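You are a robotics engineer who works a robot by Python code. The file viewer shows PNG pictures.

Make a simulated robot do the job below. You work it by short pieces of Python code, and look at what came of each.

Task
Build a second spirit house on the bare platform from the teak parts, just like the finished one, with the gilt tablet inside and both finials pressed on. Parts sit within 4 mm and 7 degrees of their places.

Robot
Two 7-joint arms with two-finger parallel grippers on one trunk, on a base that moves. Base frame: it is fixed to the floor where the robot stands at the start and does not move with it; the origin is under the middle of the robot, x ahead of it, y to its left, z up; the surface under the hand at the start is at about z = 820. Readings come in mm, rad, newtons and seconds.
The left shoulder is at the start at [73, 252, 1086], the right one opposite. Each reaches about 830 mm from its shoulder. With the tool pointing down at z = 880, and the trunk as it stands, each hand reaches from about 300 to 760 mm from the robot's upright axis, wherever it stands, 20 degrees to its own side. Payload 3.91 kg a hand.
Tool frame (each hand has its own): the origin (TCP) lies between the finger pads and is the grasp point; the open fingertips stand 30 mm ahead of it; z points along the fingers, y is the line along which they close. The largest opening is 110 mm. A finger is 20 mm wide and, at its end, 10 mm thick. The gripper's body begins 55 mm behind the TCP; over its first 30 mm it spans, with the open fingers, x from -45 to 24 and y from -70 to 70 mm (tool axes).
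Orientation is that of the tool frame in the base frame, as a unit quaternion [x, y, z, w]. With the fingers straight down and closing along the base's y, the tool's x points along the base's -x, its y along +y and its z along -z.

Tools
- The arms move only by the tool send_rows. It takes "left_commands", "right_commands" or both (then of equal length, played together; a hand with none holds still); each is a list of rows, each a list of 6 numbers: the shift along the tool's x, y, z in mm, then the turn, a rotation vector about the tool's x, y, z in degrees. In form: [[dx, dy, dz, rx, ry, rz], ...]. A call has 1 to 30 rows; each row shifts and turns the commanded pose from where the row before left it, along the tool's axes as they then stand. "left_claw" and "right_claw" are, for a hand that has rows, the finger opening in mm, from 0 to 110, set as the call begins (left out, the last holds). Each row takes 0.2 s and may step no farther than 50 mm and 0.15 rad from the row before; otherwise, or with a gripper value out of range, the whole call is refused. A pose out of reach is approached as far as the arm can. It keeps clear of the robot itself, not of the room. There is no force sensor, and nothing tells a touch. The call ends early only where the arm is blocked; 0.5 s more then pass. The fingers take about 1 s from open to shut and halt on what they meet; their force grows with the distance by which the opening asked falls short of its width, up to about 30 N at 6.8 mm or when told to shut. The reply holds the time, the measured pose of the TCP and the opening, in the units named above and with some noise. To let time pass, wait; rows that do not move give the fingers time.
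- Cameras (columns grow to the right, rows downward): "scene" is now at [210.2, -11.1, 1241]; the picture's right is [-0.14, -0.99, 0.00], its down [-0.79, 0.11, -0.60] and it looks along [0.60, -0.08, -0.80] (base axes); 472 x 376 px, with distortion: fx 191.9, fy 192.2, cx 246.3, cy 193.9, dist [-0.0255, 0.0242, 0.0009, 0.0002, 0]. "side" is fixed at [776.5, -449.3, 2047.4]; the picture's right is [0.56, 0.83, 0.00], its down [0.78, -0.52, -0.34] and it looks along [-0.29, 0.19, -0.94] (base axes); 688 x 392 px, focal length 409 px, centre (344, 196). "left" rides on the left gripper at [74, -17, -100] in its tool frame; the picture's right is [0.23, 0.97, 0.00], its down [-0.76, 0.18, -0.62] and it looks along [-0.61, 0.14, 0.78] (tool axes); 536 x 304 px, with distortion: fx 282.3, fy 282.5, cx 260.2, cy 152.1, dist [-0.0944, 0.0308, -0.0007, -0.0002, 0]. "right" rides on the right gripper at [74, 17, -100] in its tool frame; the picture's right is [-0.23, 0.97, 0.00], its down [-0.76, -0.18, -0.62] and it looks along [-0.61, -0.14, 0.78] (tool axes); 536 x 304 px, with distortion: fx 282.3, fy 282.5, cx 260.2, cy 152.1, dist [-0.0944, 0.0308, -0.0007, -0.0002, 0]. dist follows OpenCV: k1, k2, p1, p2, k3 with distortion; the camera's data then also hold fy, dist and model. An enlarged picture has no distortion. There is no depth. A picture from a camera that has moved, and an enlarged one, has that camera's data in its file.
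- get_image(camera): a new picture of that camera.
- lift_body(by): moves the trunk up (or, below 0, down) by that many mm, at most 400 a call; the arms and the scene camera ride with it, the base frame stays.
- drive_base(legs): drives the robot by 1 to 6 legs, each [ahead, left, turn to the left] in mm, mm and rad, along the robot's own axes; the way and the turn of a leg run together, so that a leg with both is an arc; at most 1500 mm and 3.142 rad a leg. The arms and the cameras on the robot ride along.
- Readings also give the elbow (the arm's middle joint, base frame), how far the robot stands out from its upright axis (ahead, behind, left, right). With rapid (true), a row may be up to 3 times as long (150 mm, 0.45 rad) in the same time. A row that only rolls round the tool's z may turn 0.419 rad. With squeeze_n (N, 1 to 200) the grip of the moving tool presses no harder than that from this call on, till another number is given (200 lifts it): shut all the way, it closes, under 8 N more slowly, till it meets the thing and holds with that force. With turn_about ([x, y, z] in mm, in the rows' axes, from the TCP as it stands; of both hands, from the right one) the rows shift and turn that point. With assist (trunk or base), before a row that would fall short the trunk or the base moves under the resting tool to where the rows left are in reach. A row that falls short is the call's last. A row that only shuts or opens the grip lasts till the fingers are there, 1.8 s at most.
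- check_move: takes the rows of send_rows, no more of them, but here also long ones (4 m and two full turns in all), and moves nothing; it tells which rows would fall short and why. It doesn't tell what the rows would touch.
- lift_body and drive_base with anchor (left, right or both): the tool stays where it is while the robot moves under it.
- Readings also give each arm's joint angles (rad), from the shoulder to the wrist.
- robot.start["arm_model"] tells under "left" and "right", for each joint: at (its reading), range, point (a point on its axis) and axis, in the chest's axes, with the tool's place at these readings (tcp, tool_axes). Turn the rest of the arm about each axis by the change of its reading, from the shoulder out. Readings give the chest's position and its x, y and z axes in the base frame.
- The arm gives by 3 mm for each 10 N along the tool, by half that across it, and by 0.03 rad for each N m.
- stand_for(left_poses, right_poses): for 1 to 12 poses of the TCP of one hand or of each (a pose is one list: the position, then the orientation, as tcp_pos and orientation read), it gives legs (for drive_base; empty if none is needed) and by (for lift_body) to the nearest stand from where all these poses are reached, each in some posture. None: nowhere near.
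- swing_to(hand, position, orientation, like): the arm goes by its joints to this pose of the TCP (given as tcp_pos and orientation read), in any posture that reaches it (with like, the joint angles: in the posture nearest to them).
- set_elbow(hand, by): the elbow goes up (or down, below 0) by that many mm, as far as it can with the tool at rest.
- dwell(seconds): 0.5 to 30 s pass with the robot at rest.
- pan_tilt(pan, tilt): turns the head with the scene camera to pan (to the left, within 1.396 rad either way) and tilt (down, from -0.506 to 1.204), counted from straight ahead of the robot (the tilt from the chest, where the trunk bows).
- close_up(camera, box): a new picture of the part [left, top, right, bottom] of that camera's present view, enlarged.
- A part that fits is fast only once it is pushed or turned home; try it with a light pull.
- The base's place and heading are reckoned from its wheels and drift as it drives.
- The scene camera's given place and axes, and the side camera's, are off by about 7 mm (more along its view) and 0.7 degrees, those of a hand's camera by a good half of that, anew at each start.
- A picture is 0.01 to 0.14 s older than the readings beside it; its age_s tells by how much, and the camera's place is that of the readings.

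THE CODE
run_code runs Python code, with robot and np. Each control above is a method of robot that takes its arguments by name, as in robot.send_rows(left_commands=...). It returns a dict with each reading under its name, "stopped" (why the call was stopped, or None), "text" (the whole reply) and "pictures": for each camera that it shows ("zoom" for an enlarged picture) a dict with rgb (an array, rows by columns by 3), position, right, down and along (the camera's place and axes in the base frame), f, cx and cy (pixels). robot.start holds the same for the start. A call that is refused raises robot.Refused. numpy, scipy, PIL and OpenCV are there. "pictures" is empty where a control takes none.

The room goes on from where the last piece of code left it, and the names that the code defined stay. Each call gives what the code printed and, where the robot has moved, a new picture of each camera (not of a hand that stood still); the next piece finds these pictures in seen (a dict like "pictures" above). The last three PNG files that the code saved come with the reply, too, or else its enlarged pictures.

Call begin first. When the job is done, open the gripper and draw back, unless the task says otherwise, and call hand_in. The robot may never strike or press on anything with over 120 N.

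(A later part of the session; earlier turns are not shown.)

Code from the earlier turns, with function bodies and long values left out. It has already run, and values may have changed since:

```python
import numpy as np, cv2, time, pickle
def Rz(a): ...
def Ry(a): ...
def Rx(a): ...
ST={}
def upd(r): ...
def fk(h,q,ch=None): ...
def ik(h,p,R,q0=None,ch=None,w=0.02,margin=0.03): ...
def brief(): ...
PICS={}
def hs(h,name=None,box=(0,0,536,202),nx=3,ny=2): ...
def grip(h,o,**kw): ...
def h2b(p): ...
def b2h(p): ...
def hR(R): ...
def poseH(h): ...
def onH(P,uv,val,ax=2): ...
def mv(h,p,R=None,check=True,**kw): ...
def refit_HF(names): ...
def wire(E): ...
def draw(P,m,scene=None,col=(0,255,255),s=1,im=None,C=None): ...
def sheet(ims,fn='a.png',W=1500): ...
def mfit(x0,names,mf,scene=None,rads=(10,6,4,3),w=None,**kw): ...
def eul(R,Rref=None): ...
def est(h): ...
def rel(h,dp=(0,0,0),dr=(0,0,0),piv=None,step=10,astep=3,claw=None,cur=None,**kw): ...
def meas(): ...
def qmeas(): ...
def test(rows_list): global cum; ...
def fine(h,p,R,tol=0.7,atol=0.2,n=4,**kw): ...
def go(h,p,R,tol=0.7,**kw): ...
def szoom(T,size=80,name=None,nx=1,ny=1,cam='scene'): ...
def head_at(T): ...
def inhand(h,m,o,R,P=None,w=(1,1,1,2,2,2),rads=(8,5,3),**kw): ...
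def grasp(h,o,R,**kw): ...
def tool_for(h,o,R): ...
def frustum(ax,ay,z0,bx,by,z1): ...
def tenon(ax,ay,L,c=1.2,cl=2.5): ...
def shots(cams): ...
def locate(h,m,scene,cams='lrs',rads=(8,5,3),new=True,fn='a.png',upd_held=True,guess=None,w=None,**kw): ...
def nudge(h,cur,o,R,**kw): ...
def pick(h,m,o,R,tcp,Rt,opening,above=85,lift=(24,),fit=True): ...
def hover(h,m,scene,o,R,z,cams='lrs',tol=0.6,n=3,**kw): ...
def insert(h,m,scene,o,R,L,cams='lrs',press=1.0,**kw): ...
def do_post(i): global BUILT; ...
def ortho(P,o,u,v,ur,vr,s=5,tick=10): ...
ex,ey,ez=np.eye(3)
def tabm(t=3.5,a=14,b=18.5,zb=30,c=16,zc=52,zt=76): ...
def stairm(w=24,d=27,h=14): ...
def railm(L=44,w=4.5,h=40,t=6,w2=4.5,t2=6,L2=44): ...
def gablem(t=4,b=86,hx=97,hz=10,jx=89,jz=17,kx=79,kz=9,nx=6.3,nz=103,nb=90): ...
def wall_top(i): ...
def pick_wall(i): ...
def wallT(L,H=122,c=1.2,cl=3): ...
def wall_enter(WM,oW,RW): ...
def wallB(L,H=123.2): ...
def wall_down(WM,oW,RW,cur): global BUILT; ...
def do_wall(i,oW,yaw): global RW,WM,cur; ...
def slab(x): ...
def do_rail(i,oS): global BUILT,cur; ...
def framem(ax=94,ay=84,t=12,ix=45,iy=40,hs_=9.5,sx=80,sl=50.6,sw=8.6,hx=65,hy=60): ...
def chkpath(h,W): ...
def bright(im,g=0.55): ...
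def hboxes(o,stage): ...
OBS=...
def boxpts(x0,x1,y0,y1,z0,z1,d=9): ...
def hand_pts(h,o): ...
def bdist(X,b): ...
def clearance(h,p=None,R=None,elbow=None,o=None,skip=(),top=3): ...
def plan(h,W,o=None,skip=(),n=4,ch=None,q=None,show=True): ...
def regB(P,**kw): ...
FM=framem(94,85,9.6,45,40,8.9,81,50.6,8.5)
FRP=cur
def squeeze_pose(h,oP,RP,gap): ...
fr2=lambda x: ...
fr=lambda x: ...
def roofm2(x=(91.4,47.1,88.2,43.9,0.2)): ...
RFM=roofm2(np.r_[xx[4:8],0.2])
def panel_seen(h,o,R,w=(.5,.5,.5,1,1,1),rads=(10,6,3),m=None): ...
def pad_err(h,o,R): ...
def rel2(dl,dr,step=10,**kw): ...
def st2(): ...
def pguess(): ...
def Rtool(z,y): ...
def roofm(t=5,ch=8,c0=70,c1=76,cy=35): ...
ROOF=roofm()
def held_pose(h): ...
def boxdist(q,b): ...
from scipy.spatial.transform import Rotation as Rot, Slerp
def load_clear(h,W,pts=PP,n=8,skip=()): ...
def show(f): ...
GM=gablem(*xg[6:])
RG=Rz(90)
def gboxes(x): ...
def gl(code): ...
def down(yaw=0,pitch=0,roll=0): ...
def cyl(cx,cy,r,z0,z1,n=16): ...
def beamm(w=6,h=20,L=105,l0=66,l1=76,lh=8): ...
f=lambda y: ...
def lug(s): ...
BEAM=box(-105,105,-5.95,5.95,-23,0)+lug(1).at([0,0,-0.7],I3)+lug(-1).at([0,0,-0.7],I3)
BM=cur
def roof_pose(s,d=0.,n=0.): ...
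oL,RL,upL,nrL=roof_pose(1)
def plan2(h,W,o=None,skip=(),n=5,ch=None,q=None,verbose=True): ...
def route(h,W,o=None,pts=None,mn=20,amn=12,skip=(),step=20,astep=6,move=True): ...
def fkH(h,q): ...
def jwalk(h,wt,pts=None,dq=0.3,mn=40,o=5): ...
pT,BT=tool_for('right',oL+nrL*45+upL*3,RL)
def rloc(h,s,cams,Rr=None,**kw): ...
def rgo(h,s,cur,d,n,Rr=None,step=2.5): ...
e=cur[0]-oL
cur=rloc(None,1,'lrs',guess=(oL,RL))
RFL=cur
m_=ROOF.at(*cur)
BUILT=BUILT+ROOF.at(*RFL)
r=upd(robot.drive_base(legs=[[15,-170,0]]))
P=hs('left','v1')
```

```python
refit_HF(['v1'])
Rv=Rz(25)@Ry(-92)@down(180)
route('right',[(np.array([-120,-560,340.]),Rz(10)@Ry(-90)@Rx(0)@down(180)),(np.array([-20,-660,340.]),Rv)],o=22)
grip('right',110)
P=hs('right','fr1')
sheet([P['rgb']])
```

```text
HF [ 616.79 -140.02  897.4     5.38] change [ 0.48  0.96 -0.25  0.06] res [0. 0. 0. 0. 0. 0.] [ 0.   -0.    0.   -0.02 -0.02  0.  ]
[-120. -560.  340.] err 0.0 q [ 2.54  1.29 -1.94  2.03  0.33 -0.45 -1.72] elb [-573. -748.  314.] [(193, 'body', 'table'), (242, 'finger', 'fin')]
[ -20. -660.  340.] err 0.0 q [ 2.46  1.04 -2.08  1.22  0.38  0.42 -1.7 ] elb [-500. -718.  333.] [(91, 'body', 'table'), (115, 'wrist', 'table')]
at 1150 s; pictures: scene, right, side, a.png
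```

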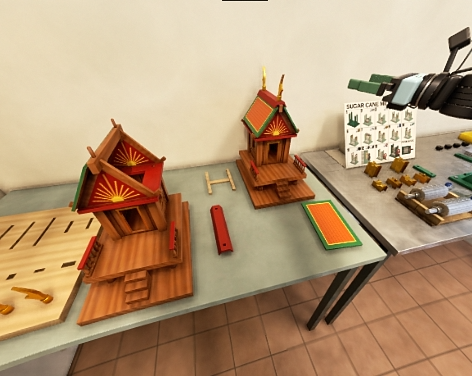

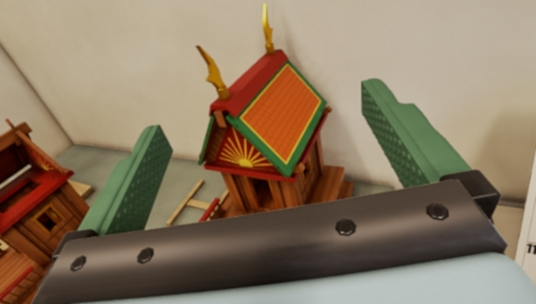

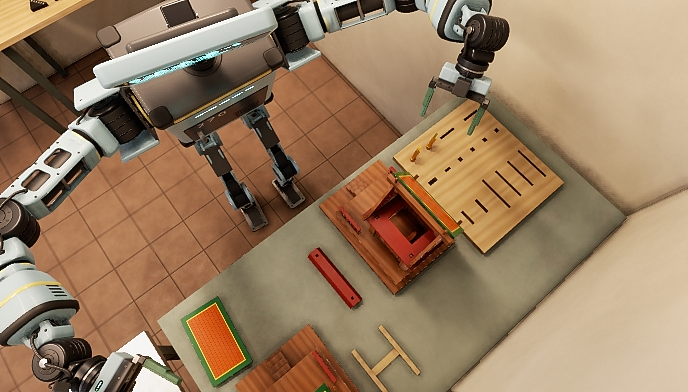

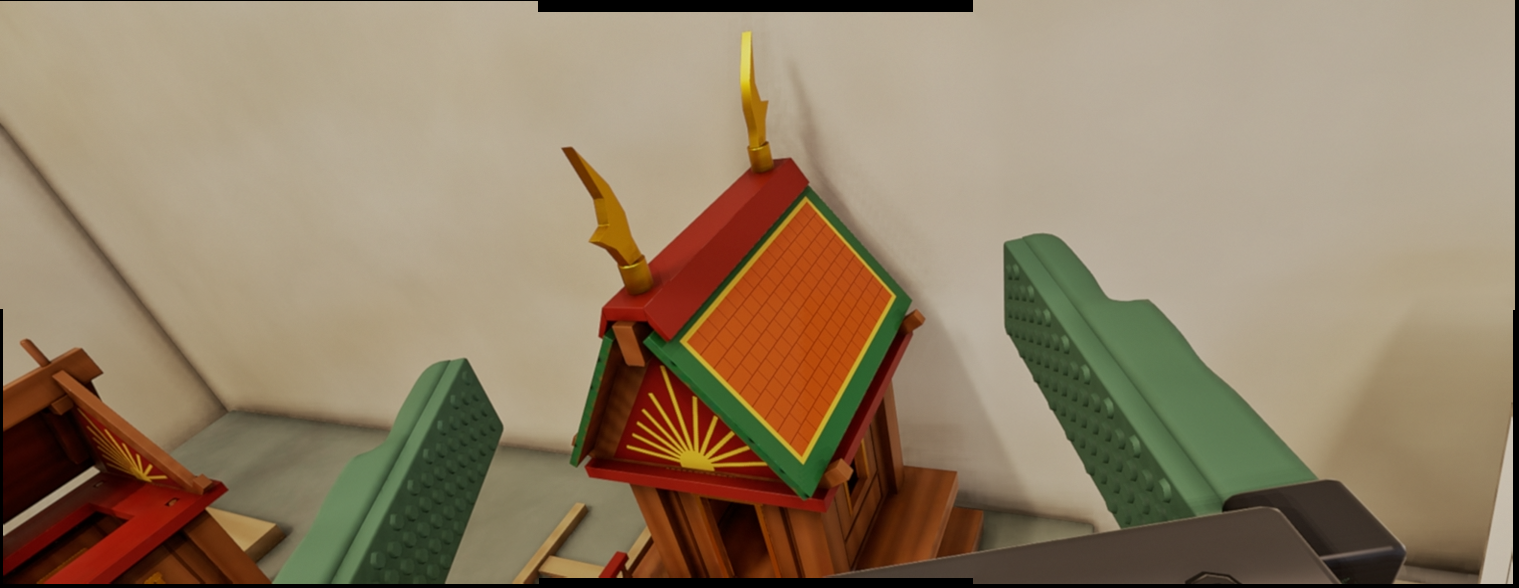

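```python
P=hs('right','fr2',box=(190,0,340,190),nx=2,ny=4)
FO=np.array([257,-488.5,0])
oRr,RRr,upR,nrR=roof_pose(-1,0.8,1.2)
SHELL=GM.at([81,0,135.5],RG)+GM.at([-81,0,135.5],RG)+FM.at(*FRP)+ROOF.at(oRr,RRr)+ROOF.at(*RFL)+BEAM.at(*BM)
y,info,sd=mfit(np.zeros(4),[P],lambda y:SHELL.at(FO+y[:3],Rz(y[3])),rads=(16,10,6,3),usegreen=False); print(y,info)
FO2=FO+y[:3]; RFO=Rz(y[3])
a=ortho(P,FO2+RFO@oRr,RFO@ex,RFO@upR,(-110,110),(-62,62),s=3.4,tick=200)
b=ortho(PICS['v1'],RFL[0],-ex,upL,(-110,110),(-62,62),s=3.4,tick=200)
Ps=szoom([-118,-592,-63],130,'s',2,2)
o2=np.array([-118.3,-591.9,-63.6]); R2=Rz(-6.2)
c=ortho(Ps,o2,R2[:,0],R2[:,1],(-110,110),(-62,62),s=3.4,tick=200)
sheet([bright(np.array(x),0.8) for x in (a,b,c)]+[draw(P,SHELL.at(FO2,RFO))])
```

```text
[-5.89 -6.99  4.98 -1.48] [(439, 1.09, 0.45)]
at 1150 s; pictures: a.png
```

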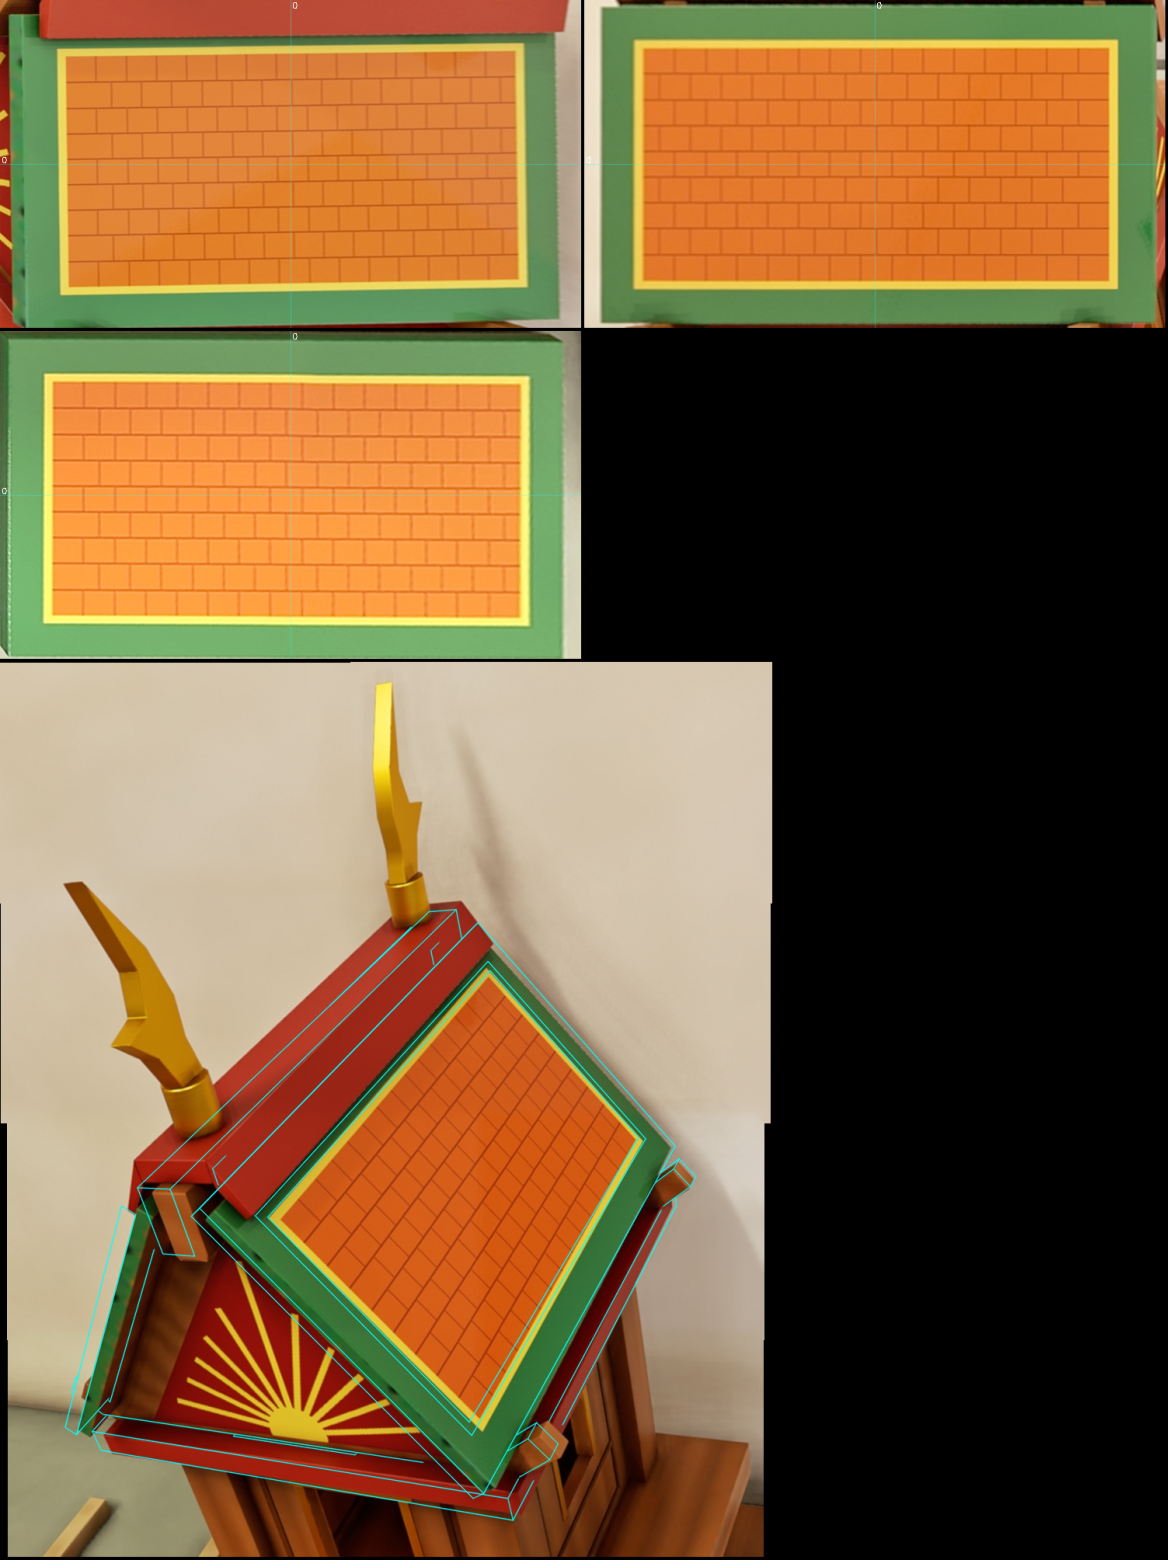

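```python
route('right',[(np.array([-80,-600,250.]),Rz(25)@Ry(-45)@down(180)),(np.array([-118,-580,130.]),down(-140)),(np.array([-118,-592,60.]),down(-96.2))],o=110)
brief()
P=hs('right','w1')
y,info,sd=mfit(np.zeros(4),[P],lambda y:RFM.at(o2+y[:3],Rz(y[3])@R2),rads=(16,10,6,3),usegreen=False); print(y,info,sd)
o2=o2+y[:3]; R2=Rz(y[3])@R2
sheet([draw(P,ROOF.at(o2,R2)+wire(np.array([[[-274,-690,-76.5],[-274,-300,-76.5]],[[-274,-690,-76.5],[100,-690,-76.5]]])))])
```

```text
[ -80. -600.  250.] err 0.0 q [ 2.88  0.87 -2.56  1.46 -0.73  0.67 -0.42] elb [-507. -686.  417.] [(95, 'body', 'table'), (131, 'finger', 'table')]
[-118. -580.  130.] err 0.0 q [ 2.62  0.56 -2.56  1.25 -0.85  1.23 -0.5 ] elb [-413. -616.  404.] [(116, 'body', 'table'), (136, 'finger', 'table')]
[-118. -592.   60.] err 0.0 q [ 2.46  0.63 -2.46  1.25 -0.99  1.16 -1.23] elb [-404. -633.  359.] [(80, 'finger', 'fin'), (104, 'finger', 'table')]
left [ 480.9   48.  1197.7] z [ 0.29 -0.49 -0.82] y [0.86 0.5  0.  ] open 109.9 q [ 2.62  1.2  -1.8   1.42 -0.98  1.5   2.39] elb [143.4, 175.6, 1237.9]
right [ 554.8 -742.9  958.2] z [ 0. -0. -1.] y [ 1.   -0.02  0.  ] open 109.3 q [ 2.29  0.74 -2.11  1.25 -1.26  1.32 -1.14] elb [268.1, -834.9, 1215.6]
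base [-47.5, -370.2, -0.008] chest [-3.5, -373.5, 1164.9] [0.9077, -0.0061, -0.4196] trunk [-420.0, 95.0]
[-1.   -2.22  0.02 -0.27] [(268, 0.18, 0.93)] [0.02 0.03 0.04 0.02]
at 1156 s; pictures: scene, right, side, a.png
```

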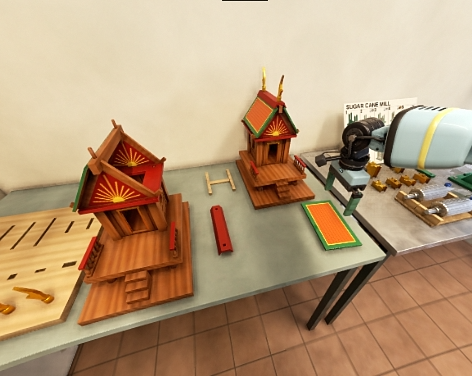

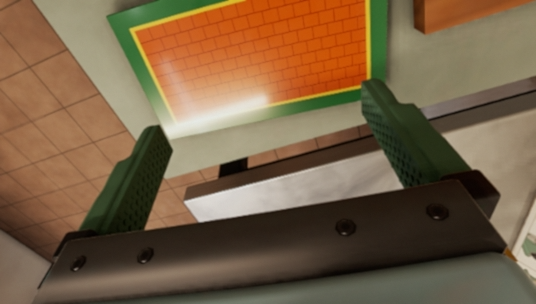

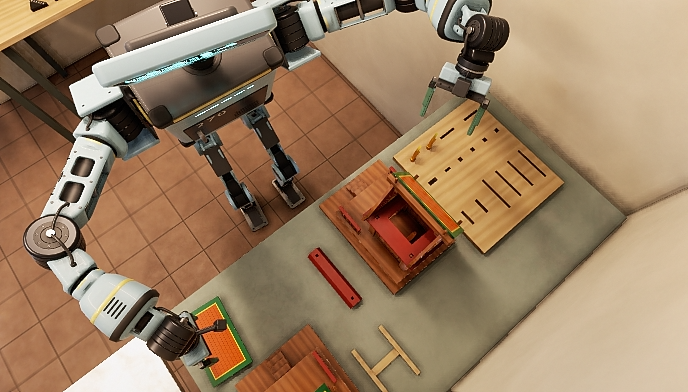

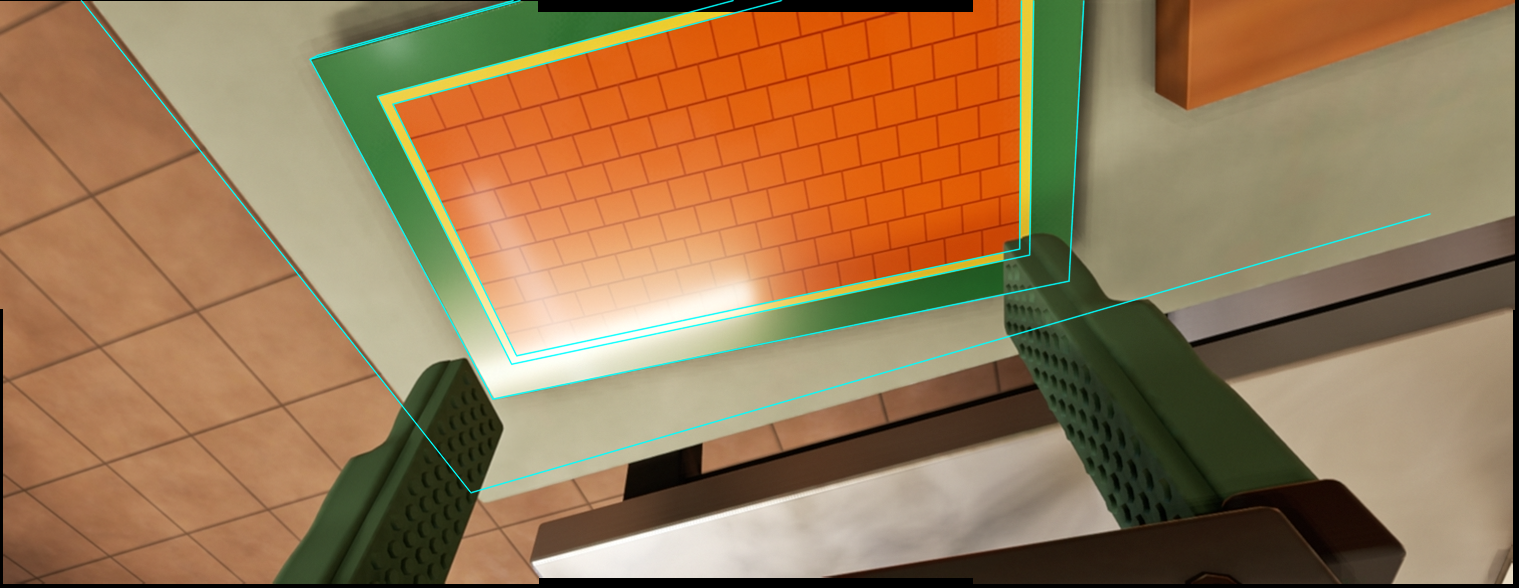

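```python
yaw2=eul(R2)[2]
Rt=down(-90+yaw2)
go('right',o2+[0,0,36],Rt,step=15)
rel('right',[0,0,-8.7],step=1.5); upd(robot.dwell(seconds=0.5)); print(poseH('right')[0],ST['right_opening'])
def psee(h,o,R,name='w1',rads=(20,12,6,3)):
    P=hs(h,name)
    y,info,sd=mfit(np.zeros(4),[P],lambda y:RFM.at(o+y[:3],Rz(y[3])@R),rads=rads,usegreen=False,w=(.1,.1,1,.1)); print('  fit',y,info)
    return o+y[:3],Rz(y[3])@R,P
rel('right',[-5,20,0],step=4); upd(robot.dwell(seconds=0.5))
o_,R_,P=psee('right',o2+[-5,20,0],R2)
print(poseH('right')[0],o_,eul(R_))
sheet([draw(P,ROOF.at(o_,R_))])
```

```text
[-119.96 -595.55  -32.9 ] 109.3
  fit [ 1.2  -1.17 -1.08  0.06] [(273, 0.34, 0.72)]
[-123.7  -574.51  -33.7 ] [-123.1  -575.29  -64.66] [ 0.    0.   -6.41]
at 1165 s; pictures: scene, right, side, a.png
```

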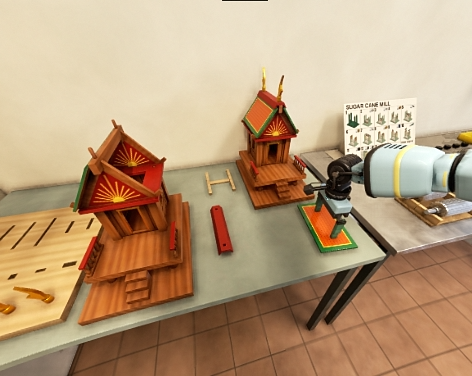

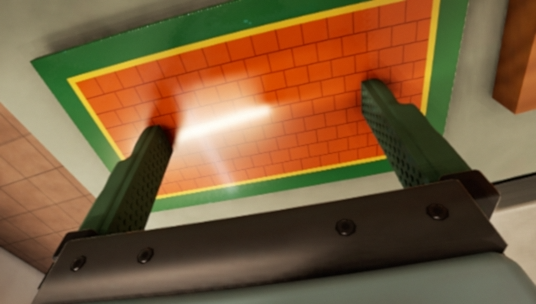

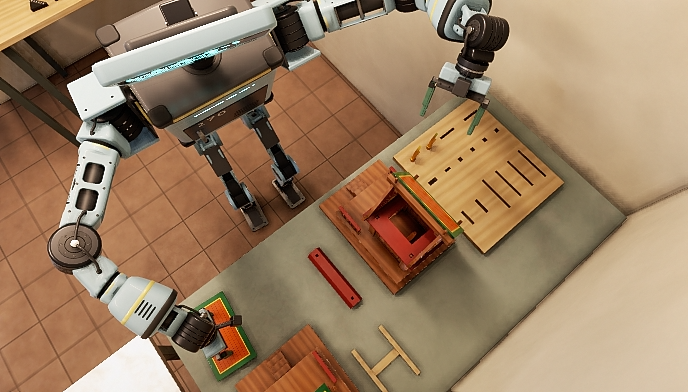

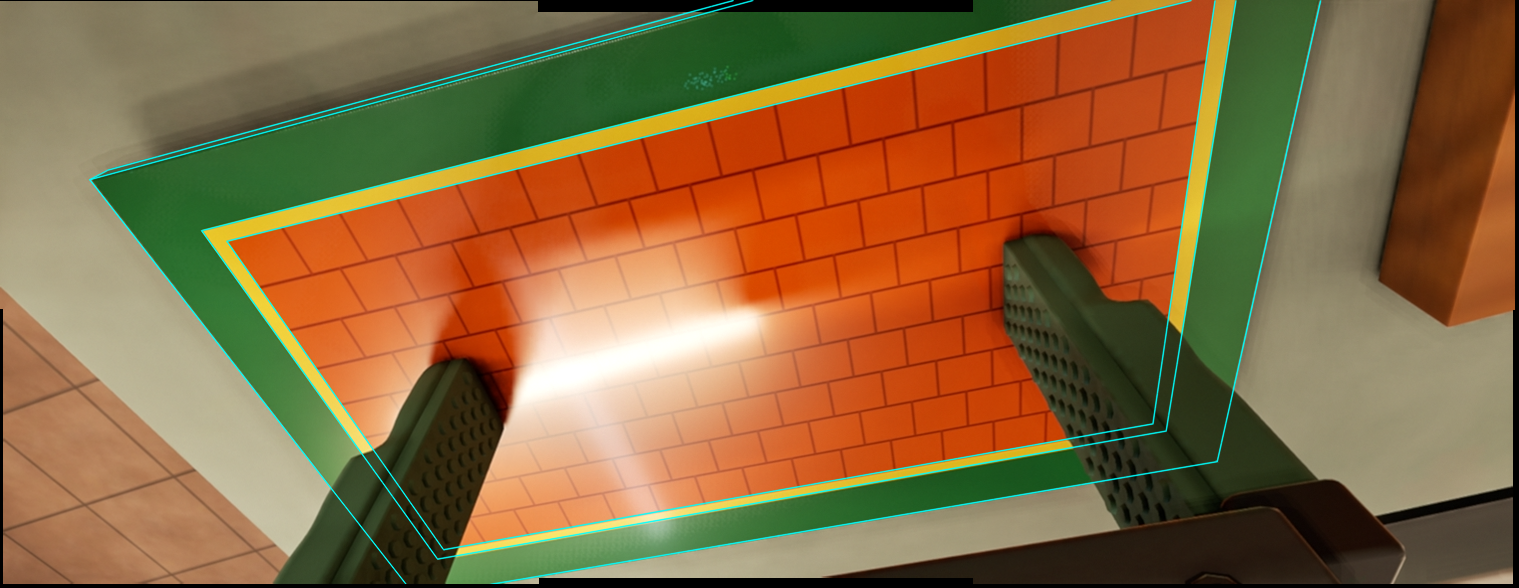

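```python
d=np.array([-135,-510,0])-[o_[0],o_[1],0]
rel('right',d,step=6); upd(robot.dwell(seconds=0.5))
o_,R_,P=psee('right',o_+d,R_)
rel('right',(0,0,0),(0,0,-30),astep=3); upd(robot.dwell(seconds=0.5))
o_,R_,P=psee('right',o_,Rz(-29)@R_)
print(poseH('right')[0],eul(poseH('right')[1],down(-90)),o_,eul(R_))
sheet([draw(P,ROOF.at(o_,R_))])
```

```text
fit [-0.34 -2.07  0.47 -0.15] [(260, 0.29, 0.84)]
  fit [-0.28  0.72 -0.62  0.74] [(68, 0.9, 0.53)]
[-135.81 -510.09  -32.6 ] [ -0.09  -0.08 -36.46] [-135.61 -511.35  -64.81] [  0.     0.   -34.83]
at 1171 s; pictures: scene, right, side, a.png
```

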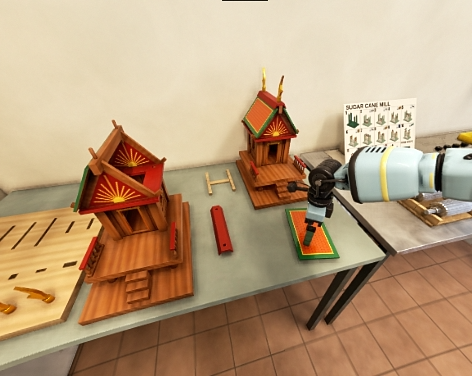

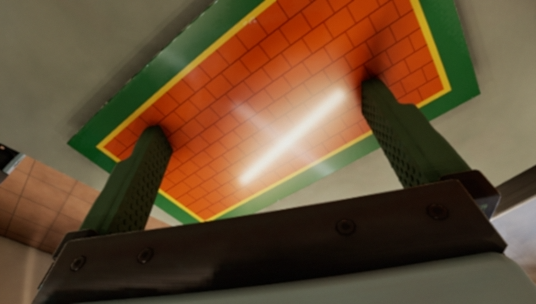

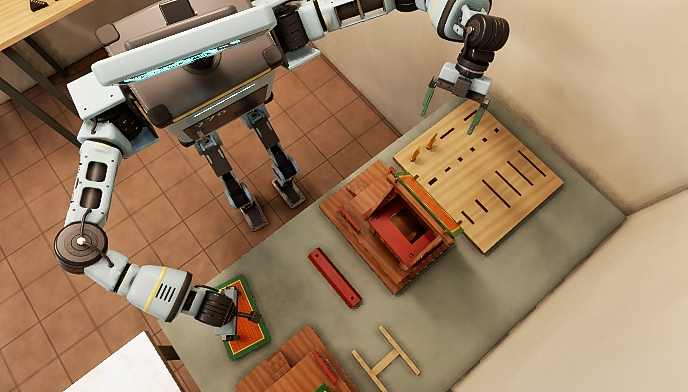

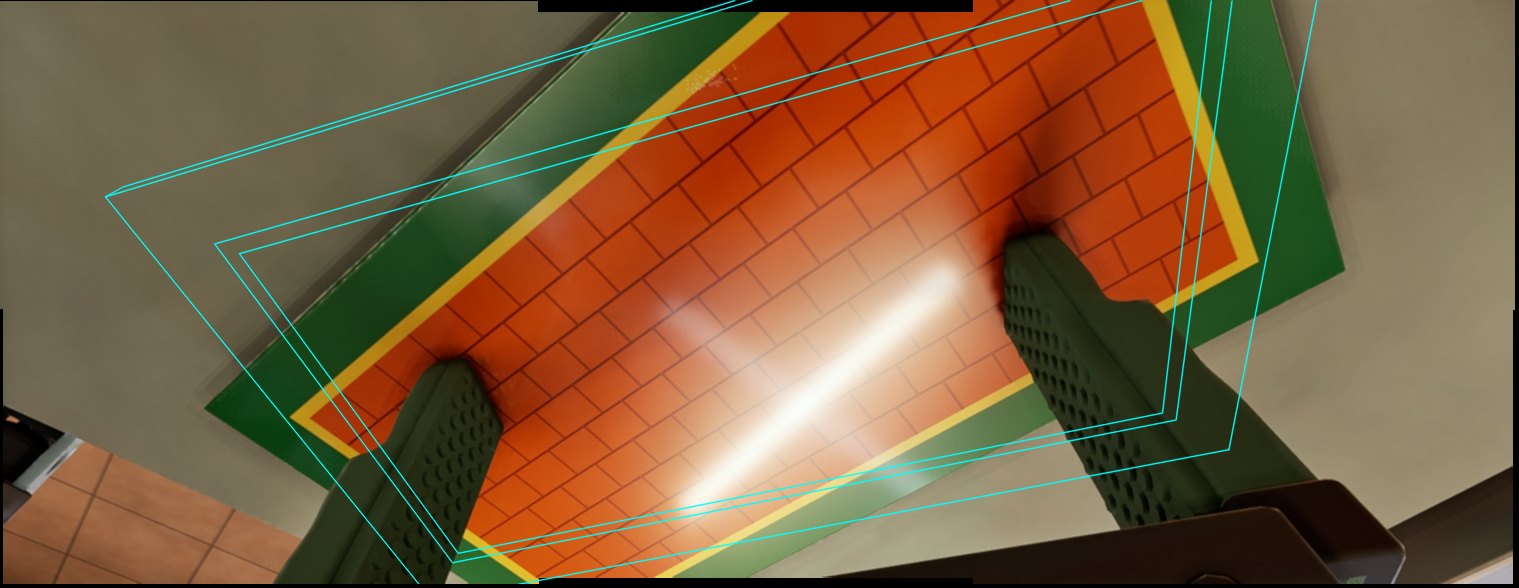

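```python
rel('right',[0,0,15],step=4); rel('right',[0,0,50],step=15)
mv('right',[-135,-510,40],down(-90))
def pfind(h,o,R,name='w1',yaws=np.arange(-24,25,4)):
    P=hs(h,name); best=None
    for a in yaws:
        y,info,sd=mfit(np.array([0,0,0,a*1.]),[P],lambda y:RFM.at(o+y[:3],Rz(y[3])@R),rads=(20,12,6,3),usegreen=False,w=(.1,.1,1,.05))
        sc=info[0][0]*info[0][2]/(0.3+info[0][1])
        if best is None or sc>best[0]: best=(sc,y,info)
    print('  fit',best); y=best[1]
    return o+y[:3],Rz(y[3])@R,P
o_,R_,P=pfind('right',np.array([-135,-511,-63.8]),Rz(-9),yaws=[-8,-4,0,4])
print(o_,eul(R_))
ya=eul(R_)[2]
W=[(o_+R_@[62,0,70],down(ya)),(o_+R_@[62,0,36],down(ya))]+[(o_+Rz(-a)@R_@[62,0,30],down(ya-a)) for a in (45,90,135,175)]
plan2('right',W,o=90); print(chkpath('right',W))
sheet([draw(P,ROOF.at(o_,R_))])
```

```text
fit (418.5614035087719, array([-0.38, -0.52, -0.35, -3.16]), [(302, 0.27, 0.79)])
[-135.38 -511.52  -64.15] [  0.     0.   -12.16]
[ -74.77 -524.59    5.85] err 0.0 q [ 2.06  0.54 -1.94  1.04 -1.35  1.31 -2.57] elb [-364. -603.  269.] [(50, 'finger', 'table'), (71, 'body', 'fin')]
[ -74.77 -524.59  -28.15] err 0.0 q [ 2.    0.52 -1.95  1.01 -1.36  1.26 -2.58] elb [-361. -598.  251.] [(16, 'finger', 'table'), (46, 'body', 'fin')]
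[-101.76 -563.62  -34.15] err 0.0 q [ 2.04  0.65 -2.01  1.13 -1.36  1.21 -1.81] elb [-385. -632.  258.] [(10, 'finger', 'table'), (39, 'body', 'fin')]
[-148.45 -572.13  -34.15] err 0.0 q [ 2.11  0.78 -2.09  1.39 -1.4   1.16 -0.91] elb [-417. -667.  275.] [(10, 'finger', 'table'), (51, 'body', 'fin')]
[-187.48 -545.15  -34.15] err 0.0 q [ 2.18  0.84 -2.15  1.61 -1.46  1.12  0.04] elb [-432. -680.  287.] [(10, 'finger', 'table'), (95, 'body', 'table')]
[-196.9  -503.79  -34.15] err 0.0 q [ 2.2   0.78 -2.17  1.69 -1.48  1.1   0.87] elb [-419. -668.  293.] [(10, 'finger', 'table'), (95, 'body', 'table')]
every row is in reach
at 1175 s; pictures: scene, right, side, a.png
```

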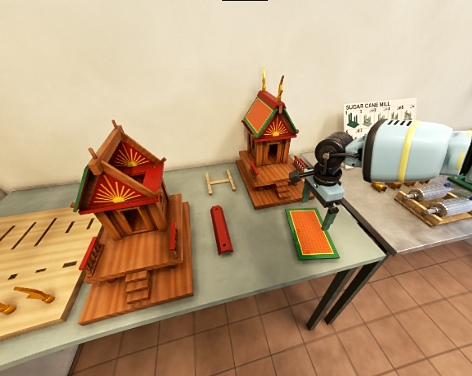

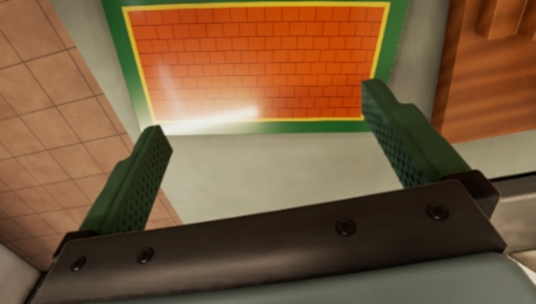

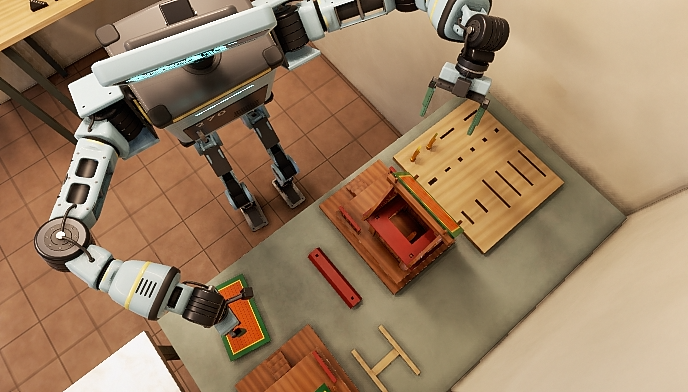

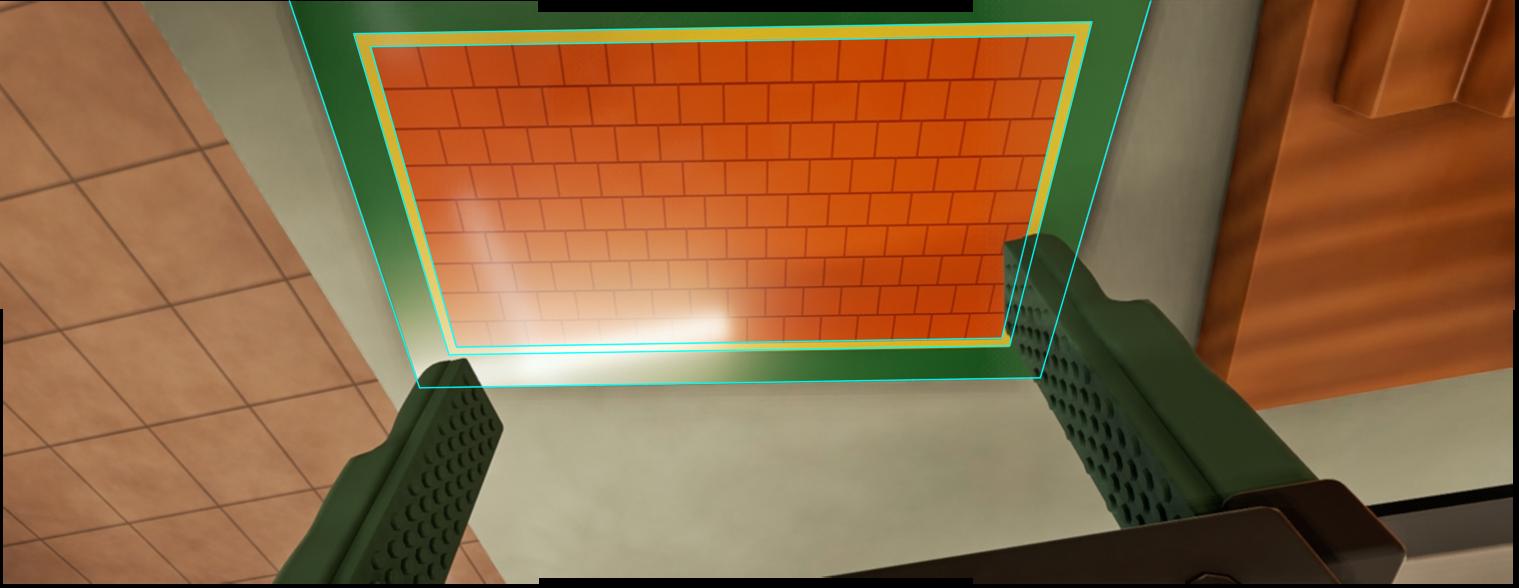

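```python
mv('right',*W[0],claw=88); go('right',o_+R_@[63,0,36],down(ya),step=10)
rel('right',[0,0,-8.8],step=1.5); upd(robot.dwell(seconds=0.5))
def arc(h,c,ang,st=5):
    n=int(np.ceil(abs(ang)/st)); a,B=est(h); l=B.T@(np.array([c[0],c[1],a[2]])-a)
    da=np.radians(-ang/n)  # tool z points down
    Rr=Rot.from_rotvec([0,0,da]).as_matrix(); sh=l-Rr@l
    rows=[[float(sh[0]),float(sh[1]),0.,0.,0.,float(np.degrees(da))]]*n
    r=upd(robot.send_rows(**{h+'_commands':rows})); upd(robot.dwell(seconds=0.5))
    if r['stopped']: raise RuntimeError(r['stopped'])
arc('right',o_,-25,st=3)
o_,R_,P=pfind('right',o_,Rz(-25)@R_,yaws=[0,5,10,18])
print(poseH('right')[0],eul(poseH('right')[1],down(0)),o_,eul(R_))
sheet([draw(P,ROOF.at(o_,R_))])
```

```text
fit (261.33962264150944, array([0.1 , 3.17, 0.37, 0.84]), [(171, 0.23, 0.81)])
[ -84.45 -547.07  -33.2 ] [ -0.13  -0.23 -37.07] [-135.28 -508.35  -63.77] [  0.     0.   -36.32]
at 1187 s; pictures: scene, right, side, a.png
```

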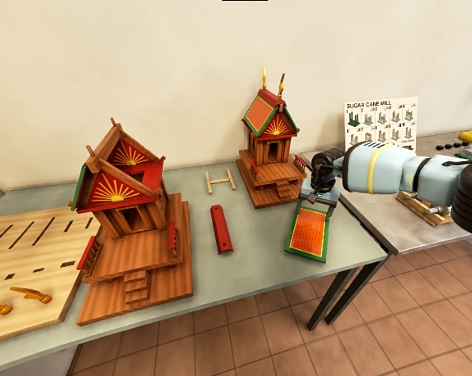

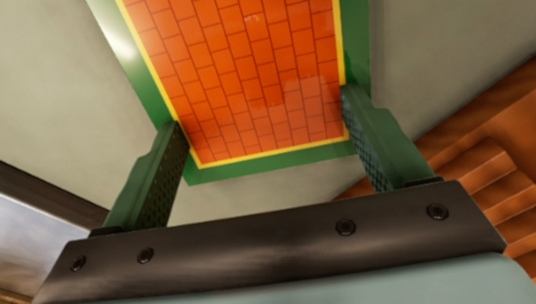

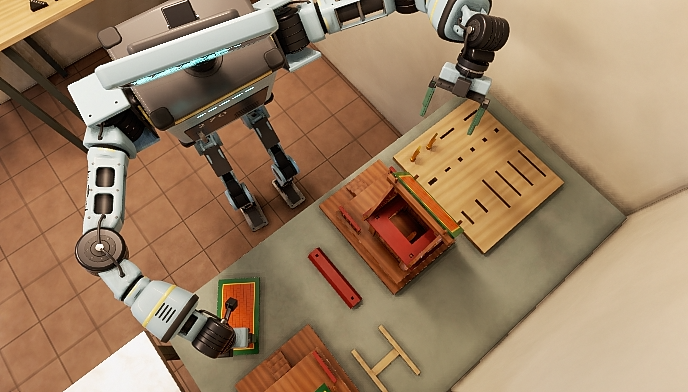

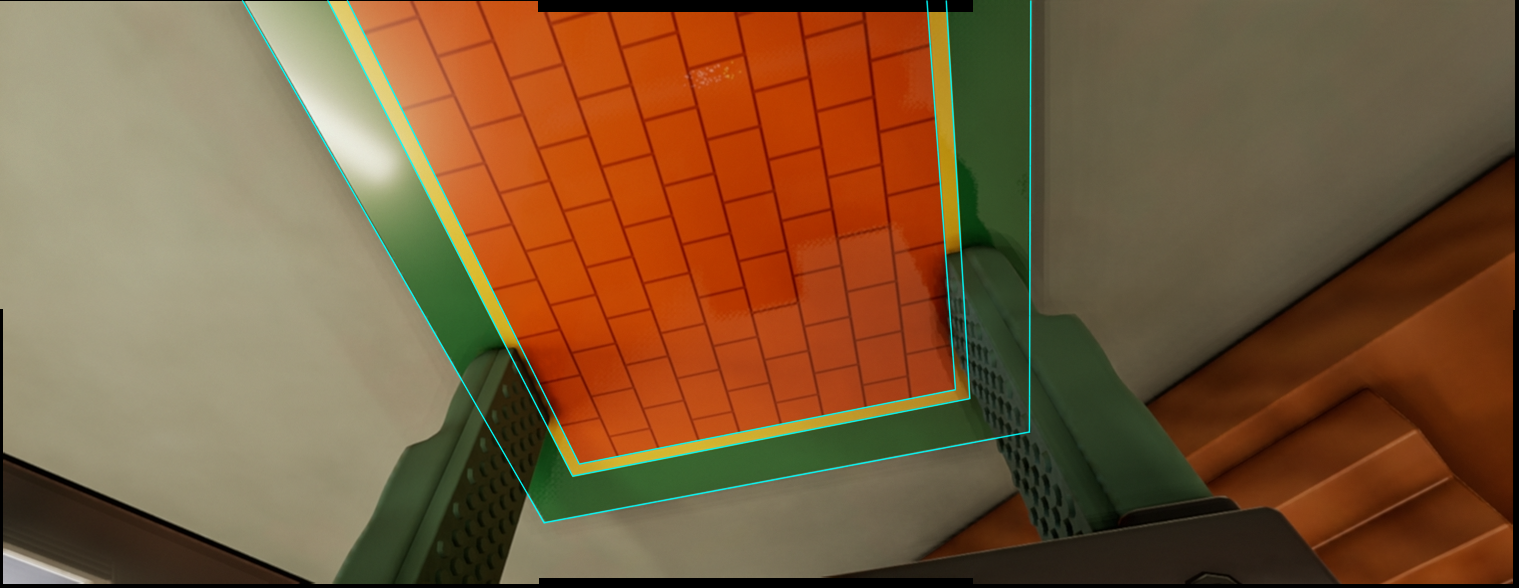

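```python
yw=-36.3
for ang in (-45,-45,-53.7):
    arc('right',o_,ang,st=3.5); R_=Rz(ang)@R_
    o_,R_,P=pfind('right',o_,R_,yaws=[0,4])
    a,B=poseH('right'); l=R_.T@(a-o_); print(o_,eul(R_),'hand local',l)
    assert abs(l[1])<5 and abs(l[0]-63)<8 and np.linalg.norm(o_[:2]-[-135,-510])<15
sheet([draw(P,ROOF.at(o_,R_))])
```

```text
fit (328.0, array([-0.77, -1.48, -0.21,  1.84]), [(164, 0.16, 0.92)])
[-136.05 -509.83  -63.99] [  0.     0.   -79.48] hand local [64.49 -3.33 29.68]
  fit (264.03999999999996, array([ 0.48, -1.83,  0.76,  0.18]), [(161, 0.2, 0.82)])
[-135.57 -511.66  -63.23] [  -0.    -0.  -124.3] hand local [64.17 -2.91 30.53]
  fit (304.08333333333337, array([-1.48, -0.35, -0.32, -0.05]), [(164, 0.18, 0.89)])
[-137.06 -512.01  -63.55] [  -0.     -0.   -178.05] hand local [64.05 -4.83 30.15]
at 1198 s; pictures: scene, right, side, a.png
```

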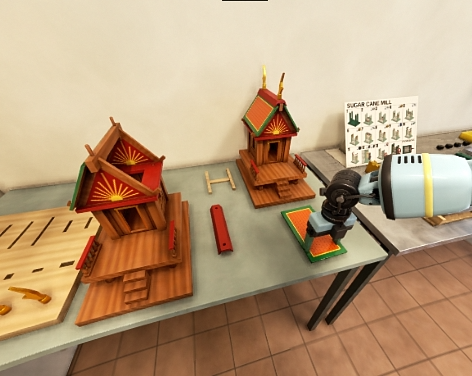

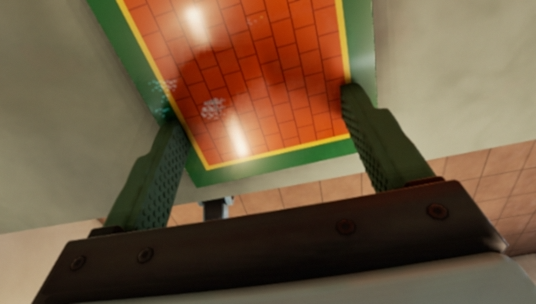

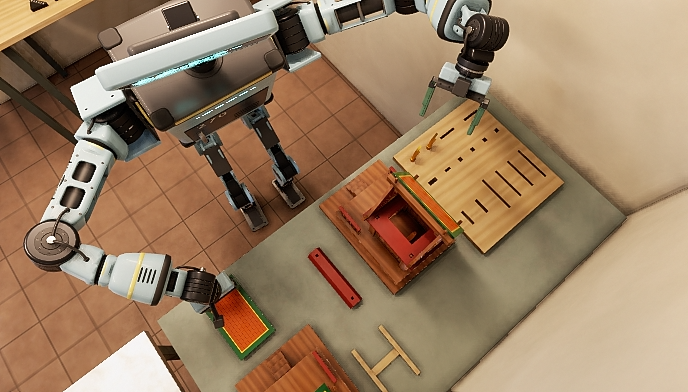

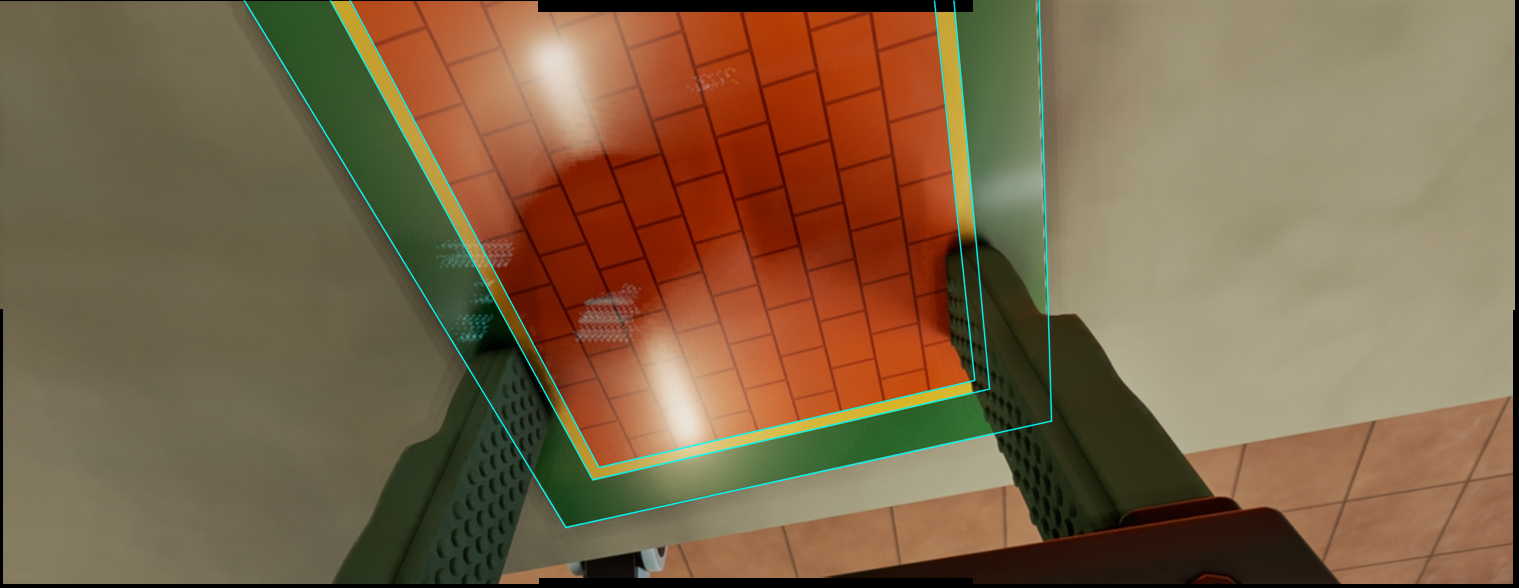

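```python
pts=np.array([onH(P,uv,-76.6) for uv in [(545,562),(700,537),(1000,486),(1250,443),(1480,403)]]); print(pts)
a=ortho(P,[0,0,-76.6],ey,-ex,(-600,-400),(255,290),s=7,tick=5)
RPa=Rtool([1,0,0],[0,0,1]); RPb=Rtool([1,0,0],[0,0,-1])
for yy in (-512,-430):
  for Rp in (RPa,RPb):
    for qs in ([1.2,0.8,-1.2,1.9,0.5,-1.0,-1.5],[1.2,0.8,-1.2,1.9,-2.0,1.0,1.0],[0.5,0.4,-0.4,1.9,1.5,-0.6,-1.5],[0.5,0.4,-0.4,1.9,-1.5,0.6,1.5]):
        q_,e1,e2=ik('right',h2b(np.array([-310,yy,-66.])),hR(Rp),np.array(qs),w=0.005); print(yy,Rp[:,0],q_,round(e1,1),b2h(fk('right',q_)[2][3]).round())
print(ST['right_joint angles'])
sheet([np.array(a)])
```

```text
[[-267.84 -437.22  -76.6 ]
 [-269.26 -483.72  -76.6 ]
 [-270.83 -566.97  -76.6 ]
 [-271.85 -629.92  -76.6 ]
 [-272.55 -683.24  -76.6 ]]
-512 [0. 1. 0.] [ 0.97  1.2  -1.66  2.14 -1.25 -1.25 -2.53] 0.0 [-605. -733.  123.]
-512 [0. 1. 0.] [-0.14  0.28  0.06  2.14 -2.83 -0.02 -1.62] 0.0 [-807. -505.  -31.]
-512 [0. 1. 0.] [-0.14  0.26  0.07  2.14  2.4  -0.03 -0.58] 0.0 [-806. -498.  -32.]
-512 [0. 1. 0.] [-0.14  0.26  0.07  2.14 -0.59  0.02  2.42] 0.0 [-806. -499.  -32.]
-512 [ 0. -1.  0.] [ 0.8   1.2  -1.46  2.14 -1.27 -1.19  0.59] 0.0 [-622. -731.  114.]
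-512 [ 0. -1.  0.] [-0.14  0.45 -0.05  2.14 -1.63 -0.19  0.41] 0.0 [-801. -555.  -15.]
-512 [ 0. -1.  0.] [-0.14  0.29  0.05  2.14  0.85  0.03 -2.15] 0.0 [-806. -509.  -29.]
-512 [ 0. -1.  0.] [-0.14  0.3   0.04  2.14 -2.15 -0.04  0.85] 0.0 [-806. -511.  -29.]
-430 [0. 1. 0.] [ 1.03  0.98 -1.75  2.18 -1.17 -1.4  -2.75] 0.0 [-563. -698.   75.]
-430 [0. 1. 0.] [ 1.99  0.3  -2.54  2.32 -2.83  1.98  1.05] 16.7 [-334. -542.  221.]
-430 [0. 1. 0.] [-0.15  0.08 -0.09  2.18  2.3   0.02 -0.71] 0.0 [-808. -434.  -40.]
-430 [0. 1. 0.] [-0.15  0.07 -0.09  2.18 -0.7  -0.02  2.29] 0.0 [-808. -433.  -40.]
-430 [ 0. -1.  0.] [ 0.74  0.98 -1.42  2.18 -1.23 -1.25  0.33] 0.0 [-607. -693.   54.]
-430 [ 0. -1.  0.] [-0.15  0.05 -0.07  2.18 -2.3   0.02  0.73] 0.0 [-808. -425.  -40.]
-430 [ 0. -1.  0.] [-0.15  0.05 -0.07  2.18  0.71 -0.02 -2.28] 0.0 [-808. -426.  -40.]
-430 [ 0. -1.  0.] [-0.1   0.33 -0.26  2.18 -1.46 -0.29  0.03] 0.0 [-795. -515.  -34.]
[2.244, 0.81, -2.19, 1.728, -1.473, 1.103, 0.761]
at 1198 s; pictures: a.png
```

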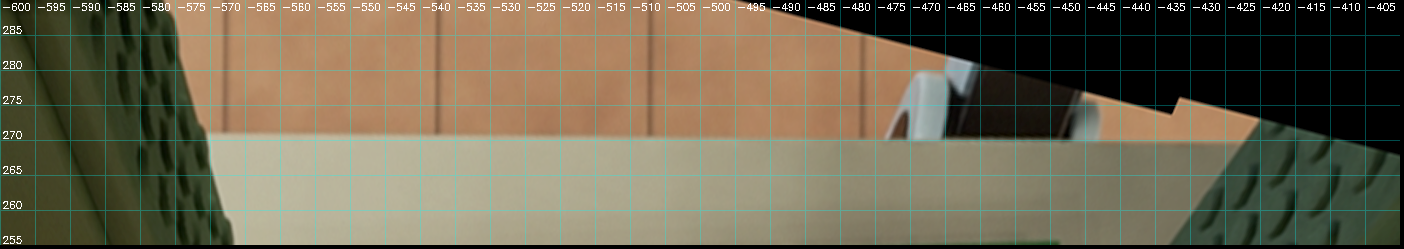

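```python
arc('right',o_,-2.4,st=1.2); R_=Rz(-2.4)@R_
o_,R_,P=pfind('right',o_,R_,yaws=[0])
d=np.array([-178-o_[0],-500-o_[1],0]); rel('right',d,step=4); upd(robot.dwell(seconds=0.5))
o_,R_,P=pfind('right',o_+d,R_,yaws=[0]); print(o_,eul(R_))
d=np.array([-188.4-o_[0],0,0]); rel('right',d,step=2); upd(robot.dwell(seconds=0.5))
rel('right',[0,0,8],step=2); rel('right',[20,0,60],step=15); grip('right',110)
o_,R_,P=pfind('right',o_+d,R_,yaws=[0]); print(o_,eul(R_))
a=ortho(P,[0,0,-76.6],ey,-ex,(-600,-400),(255,290),s=7,tick=5)
sheet([draw(P,ROOF.at(o_,R_)),np.array(a)])
```

```text
fit (304.08333333333337, array([-0.45, -0.34,  0.07,  0.4 ]), [(164, 0.18, 0.89)])
  fit (326.25, array([ 2.07,  1.25, -0.46,  0.01]), [(165, 0.14, 0.87)])
[-175.93 -498.75  -63.94] [  0.     0.   179.95]
  fit (367.8666666666667, array([-0.79, -1.45, -0.35, -0.04]), [(186, 0.15, 0.89)])
[-189.19 -500.2   -64.29] [  0.     0.   179.91]
at 1207 s; pictures: scene, right, side, a.png
```

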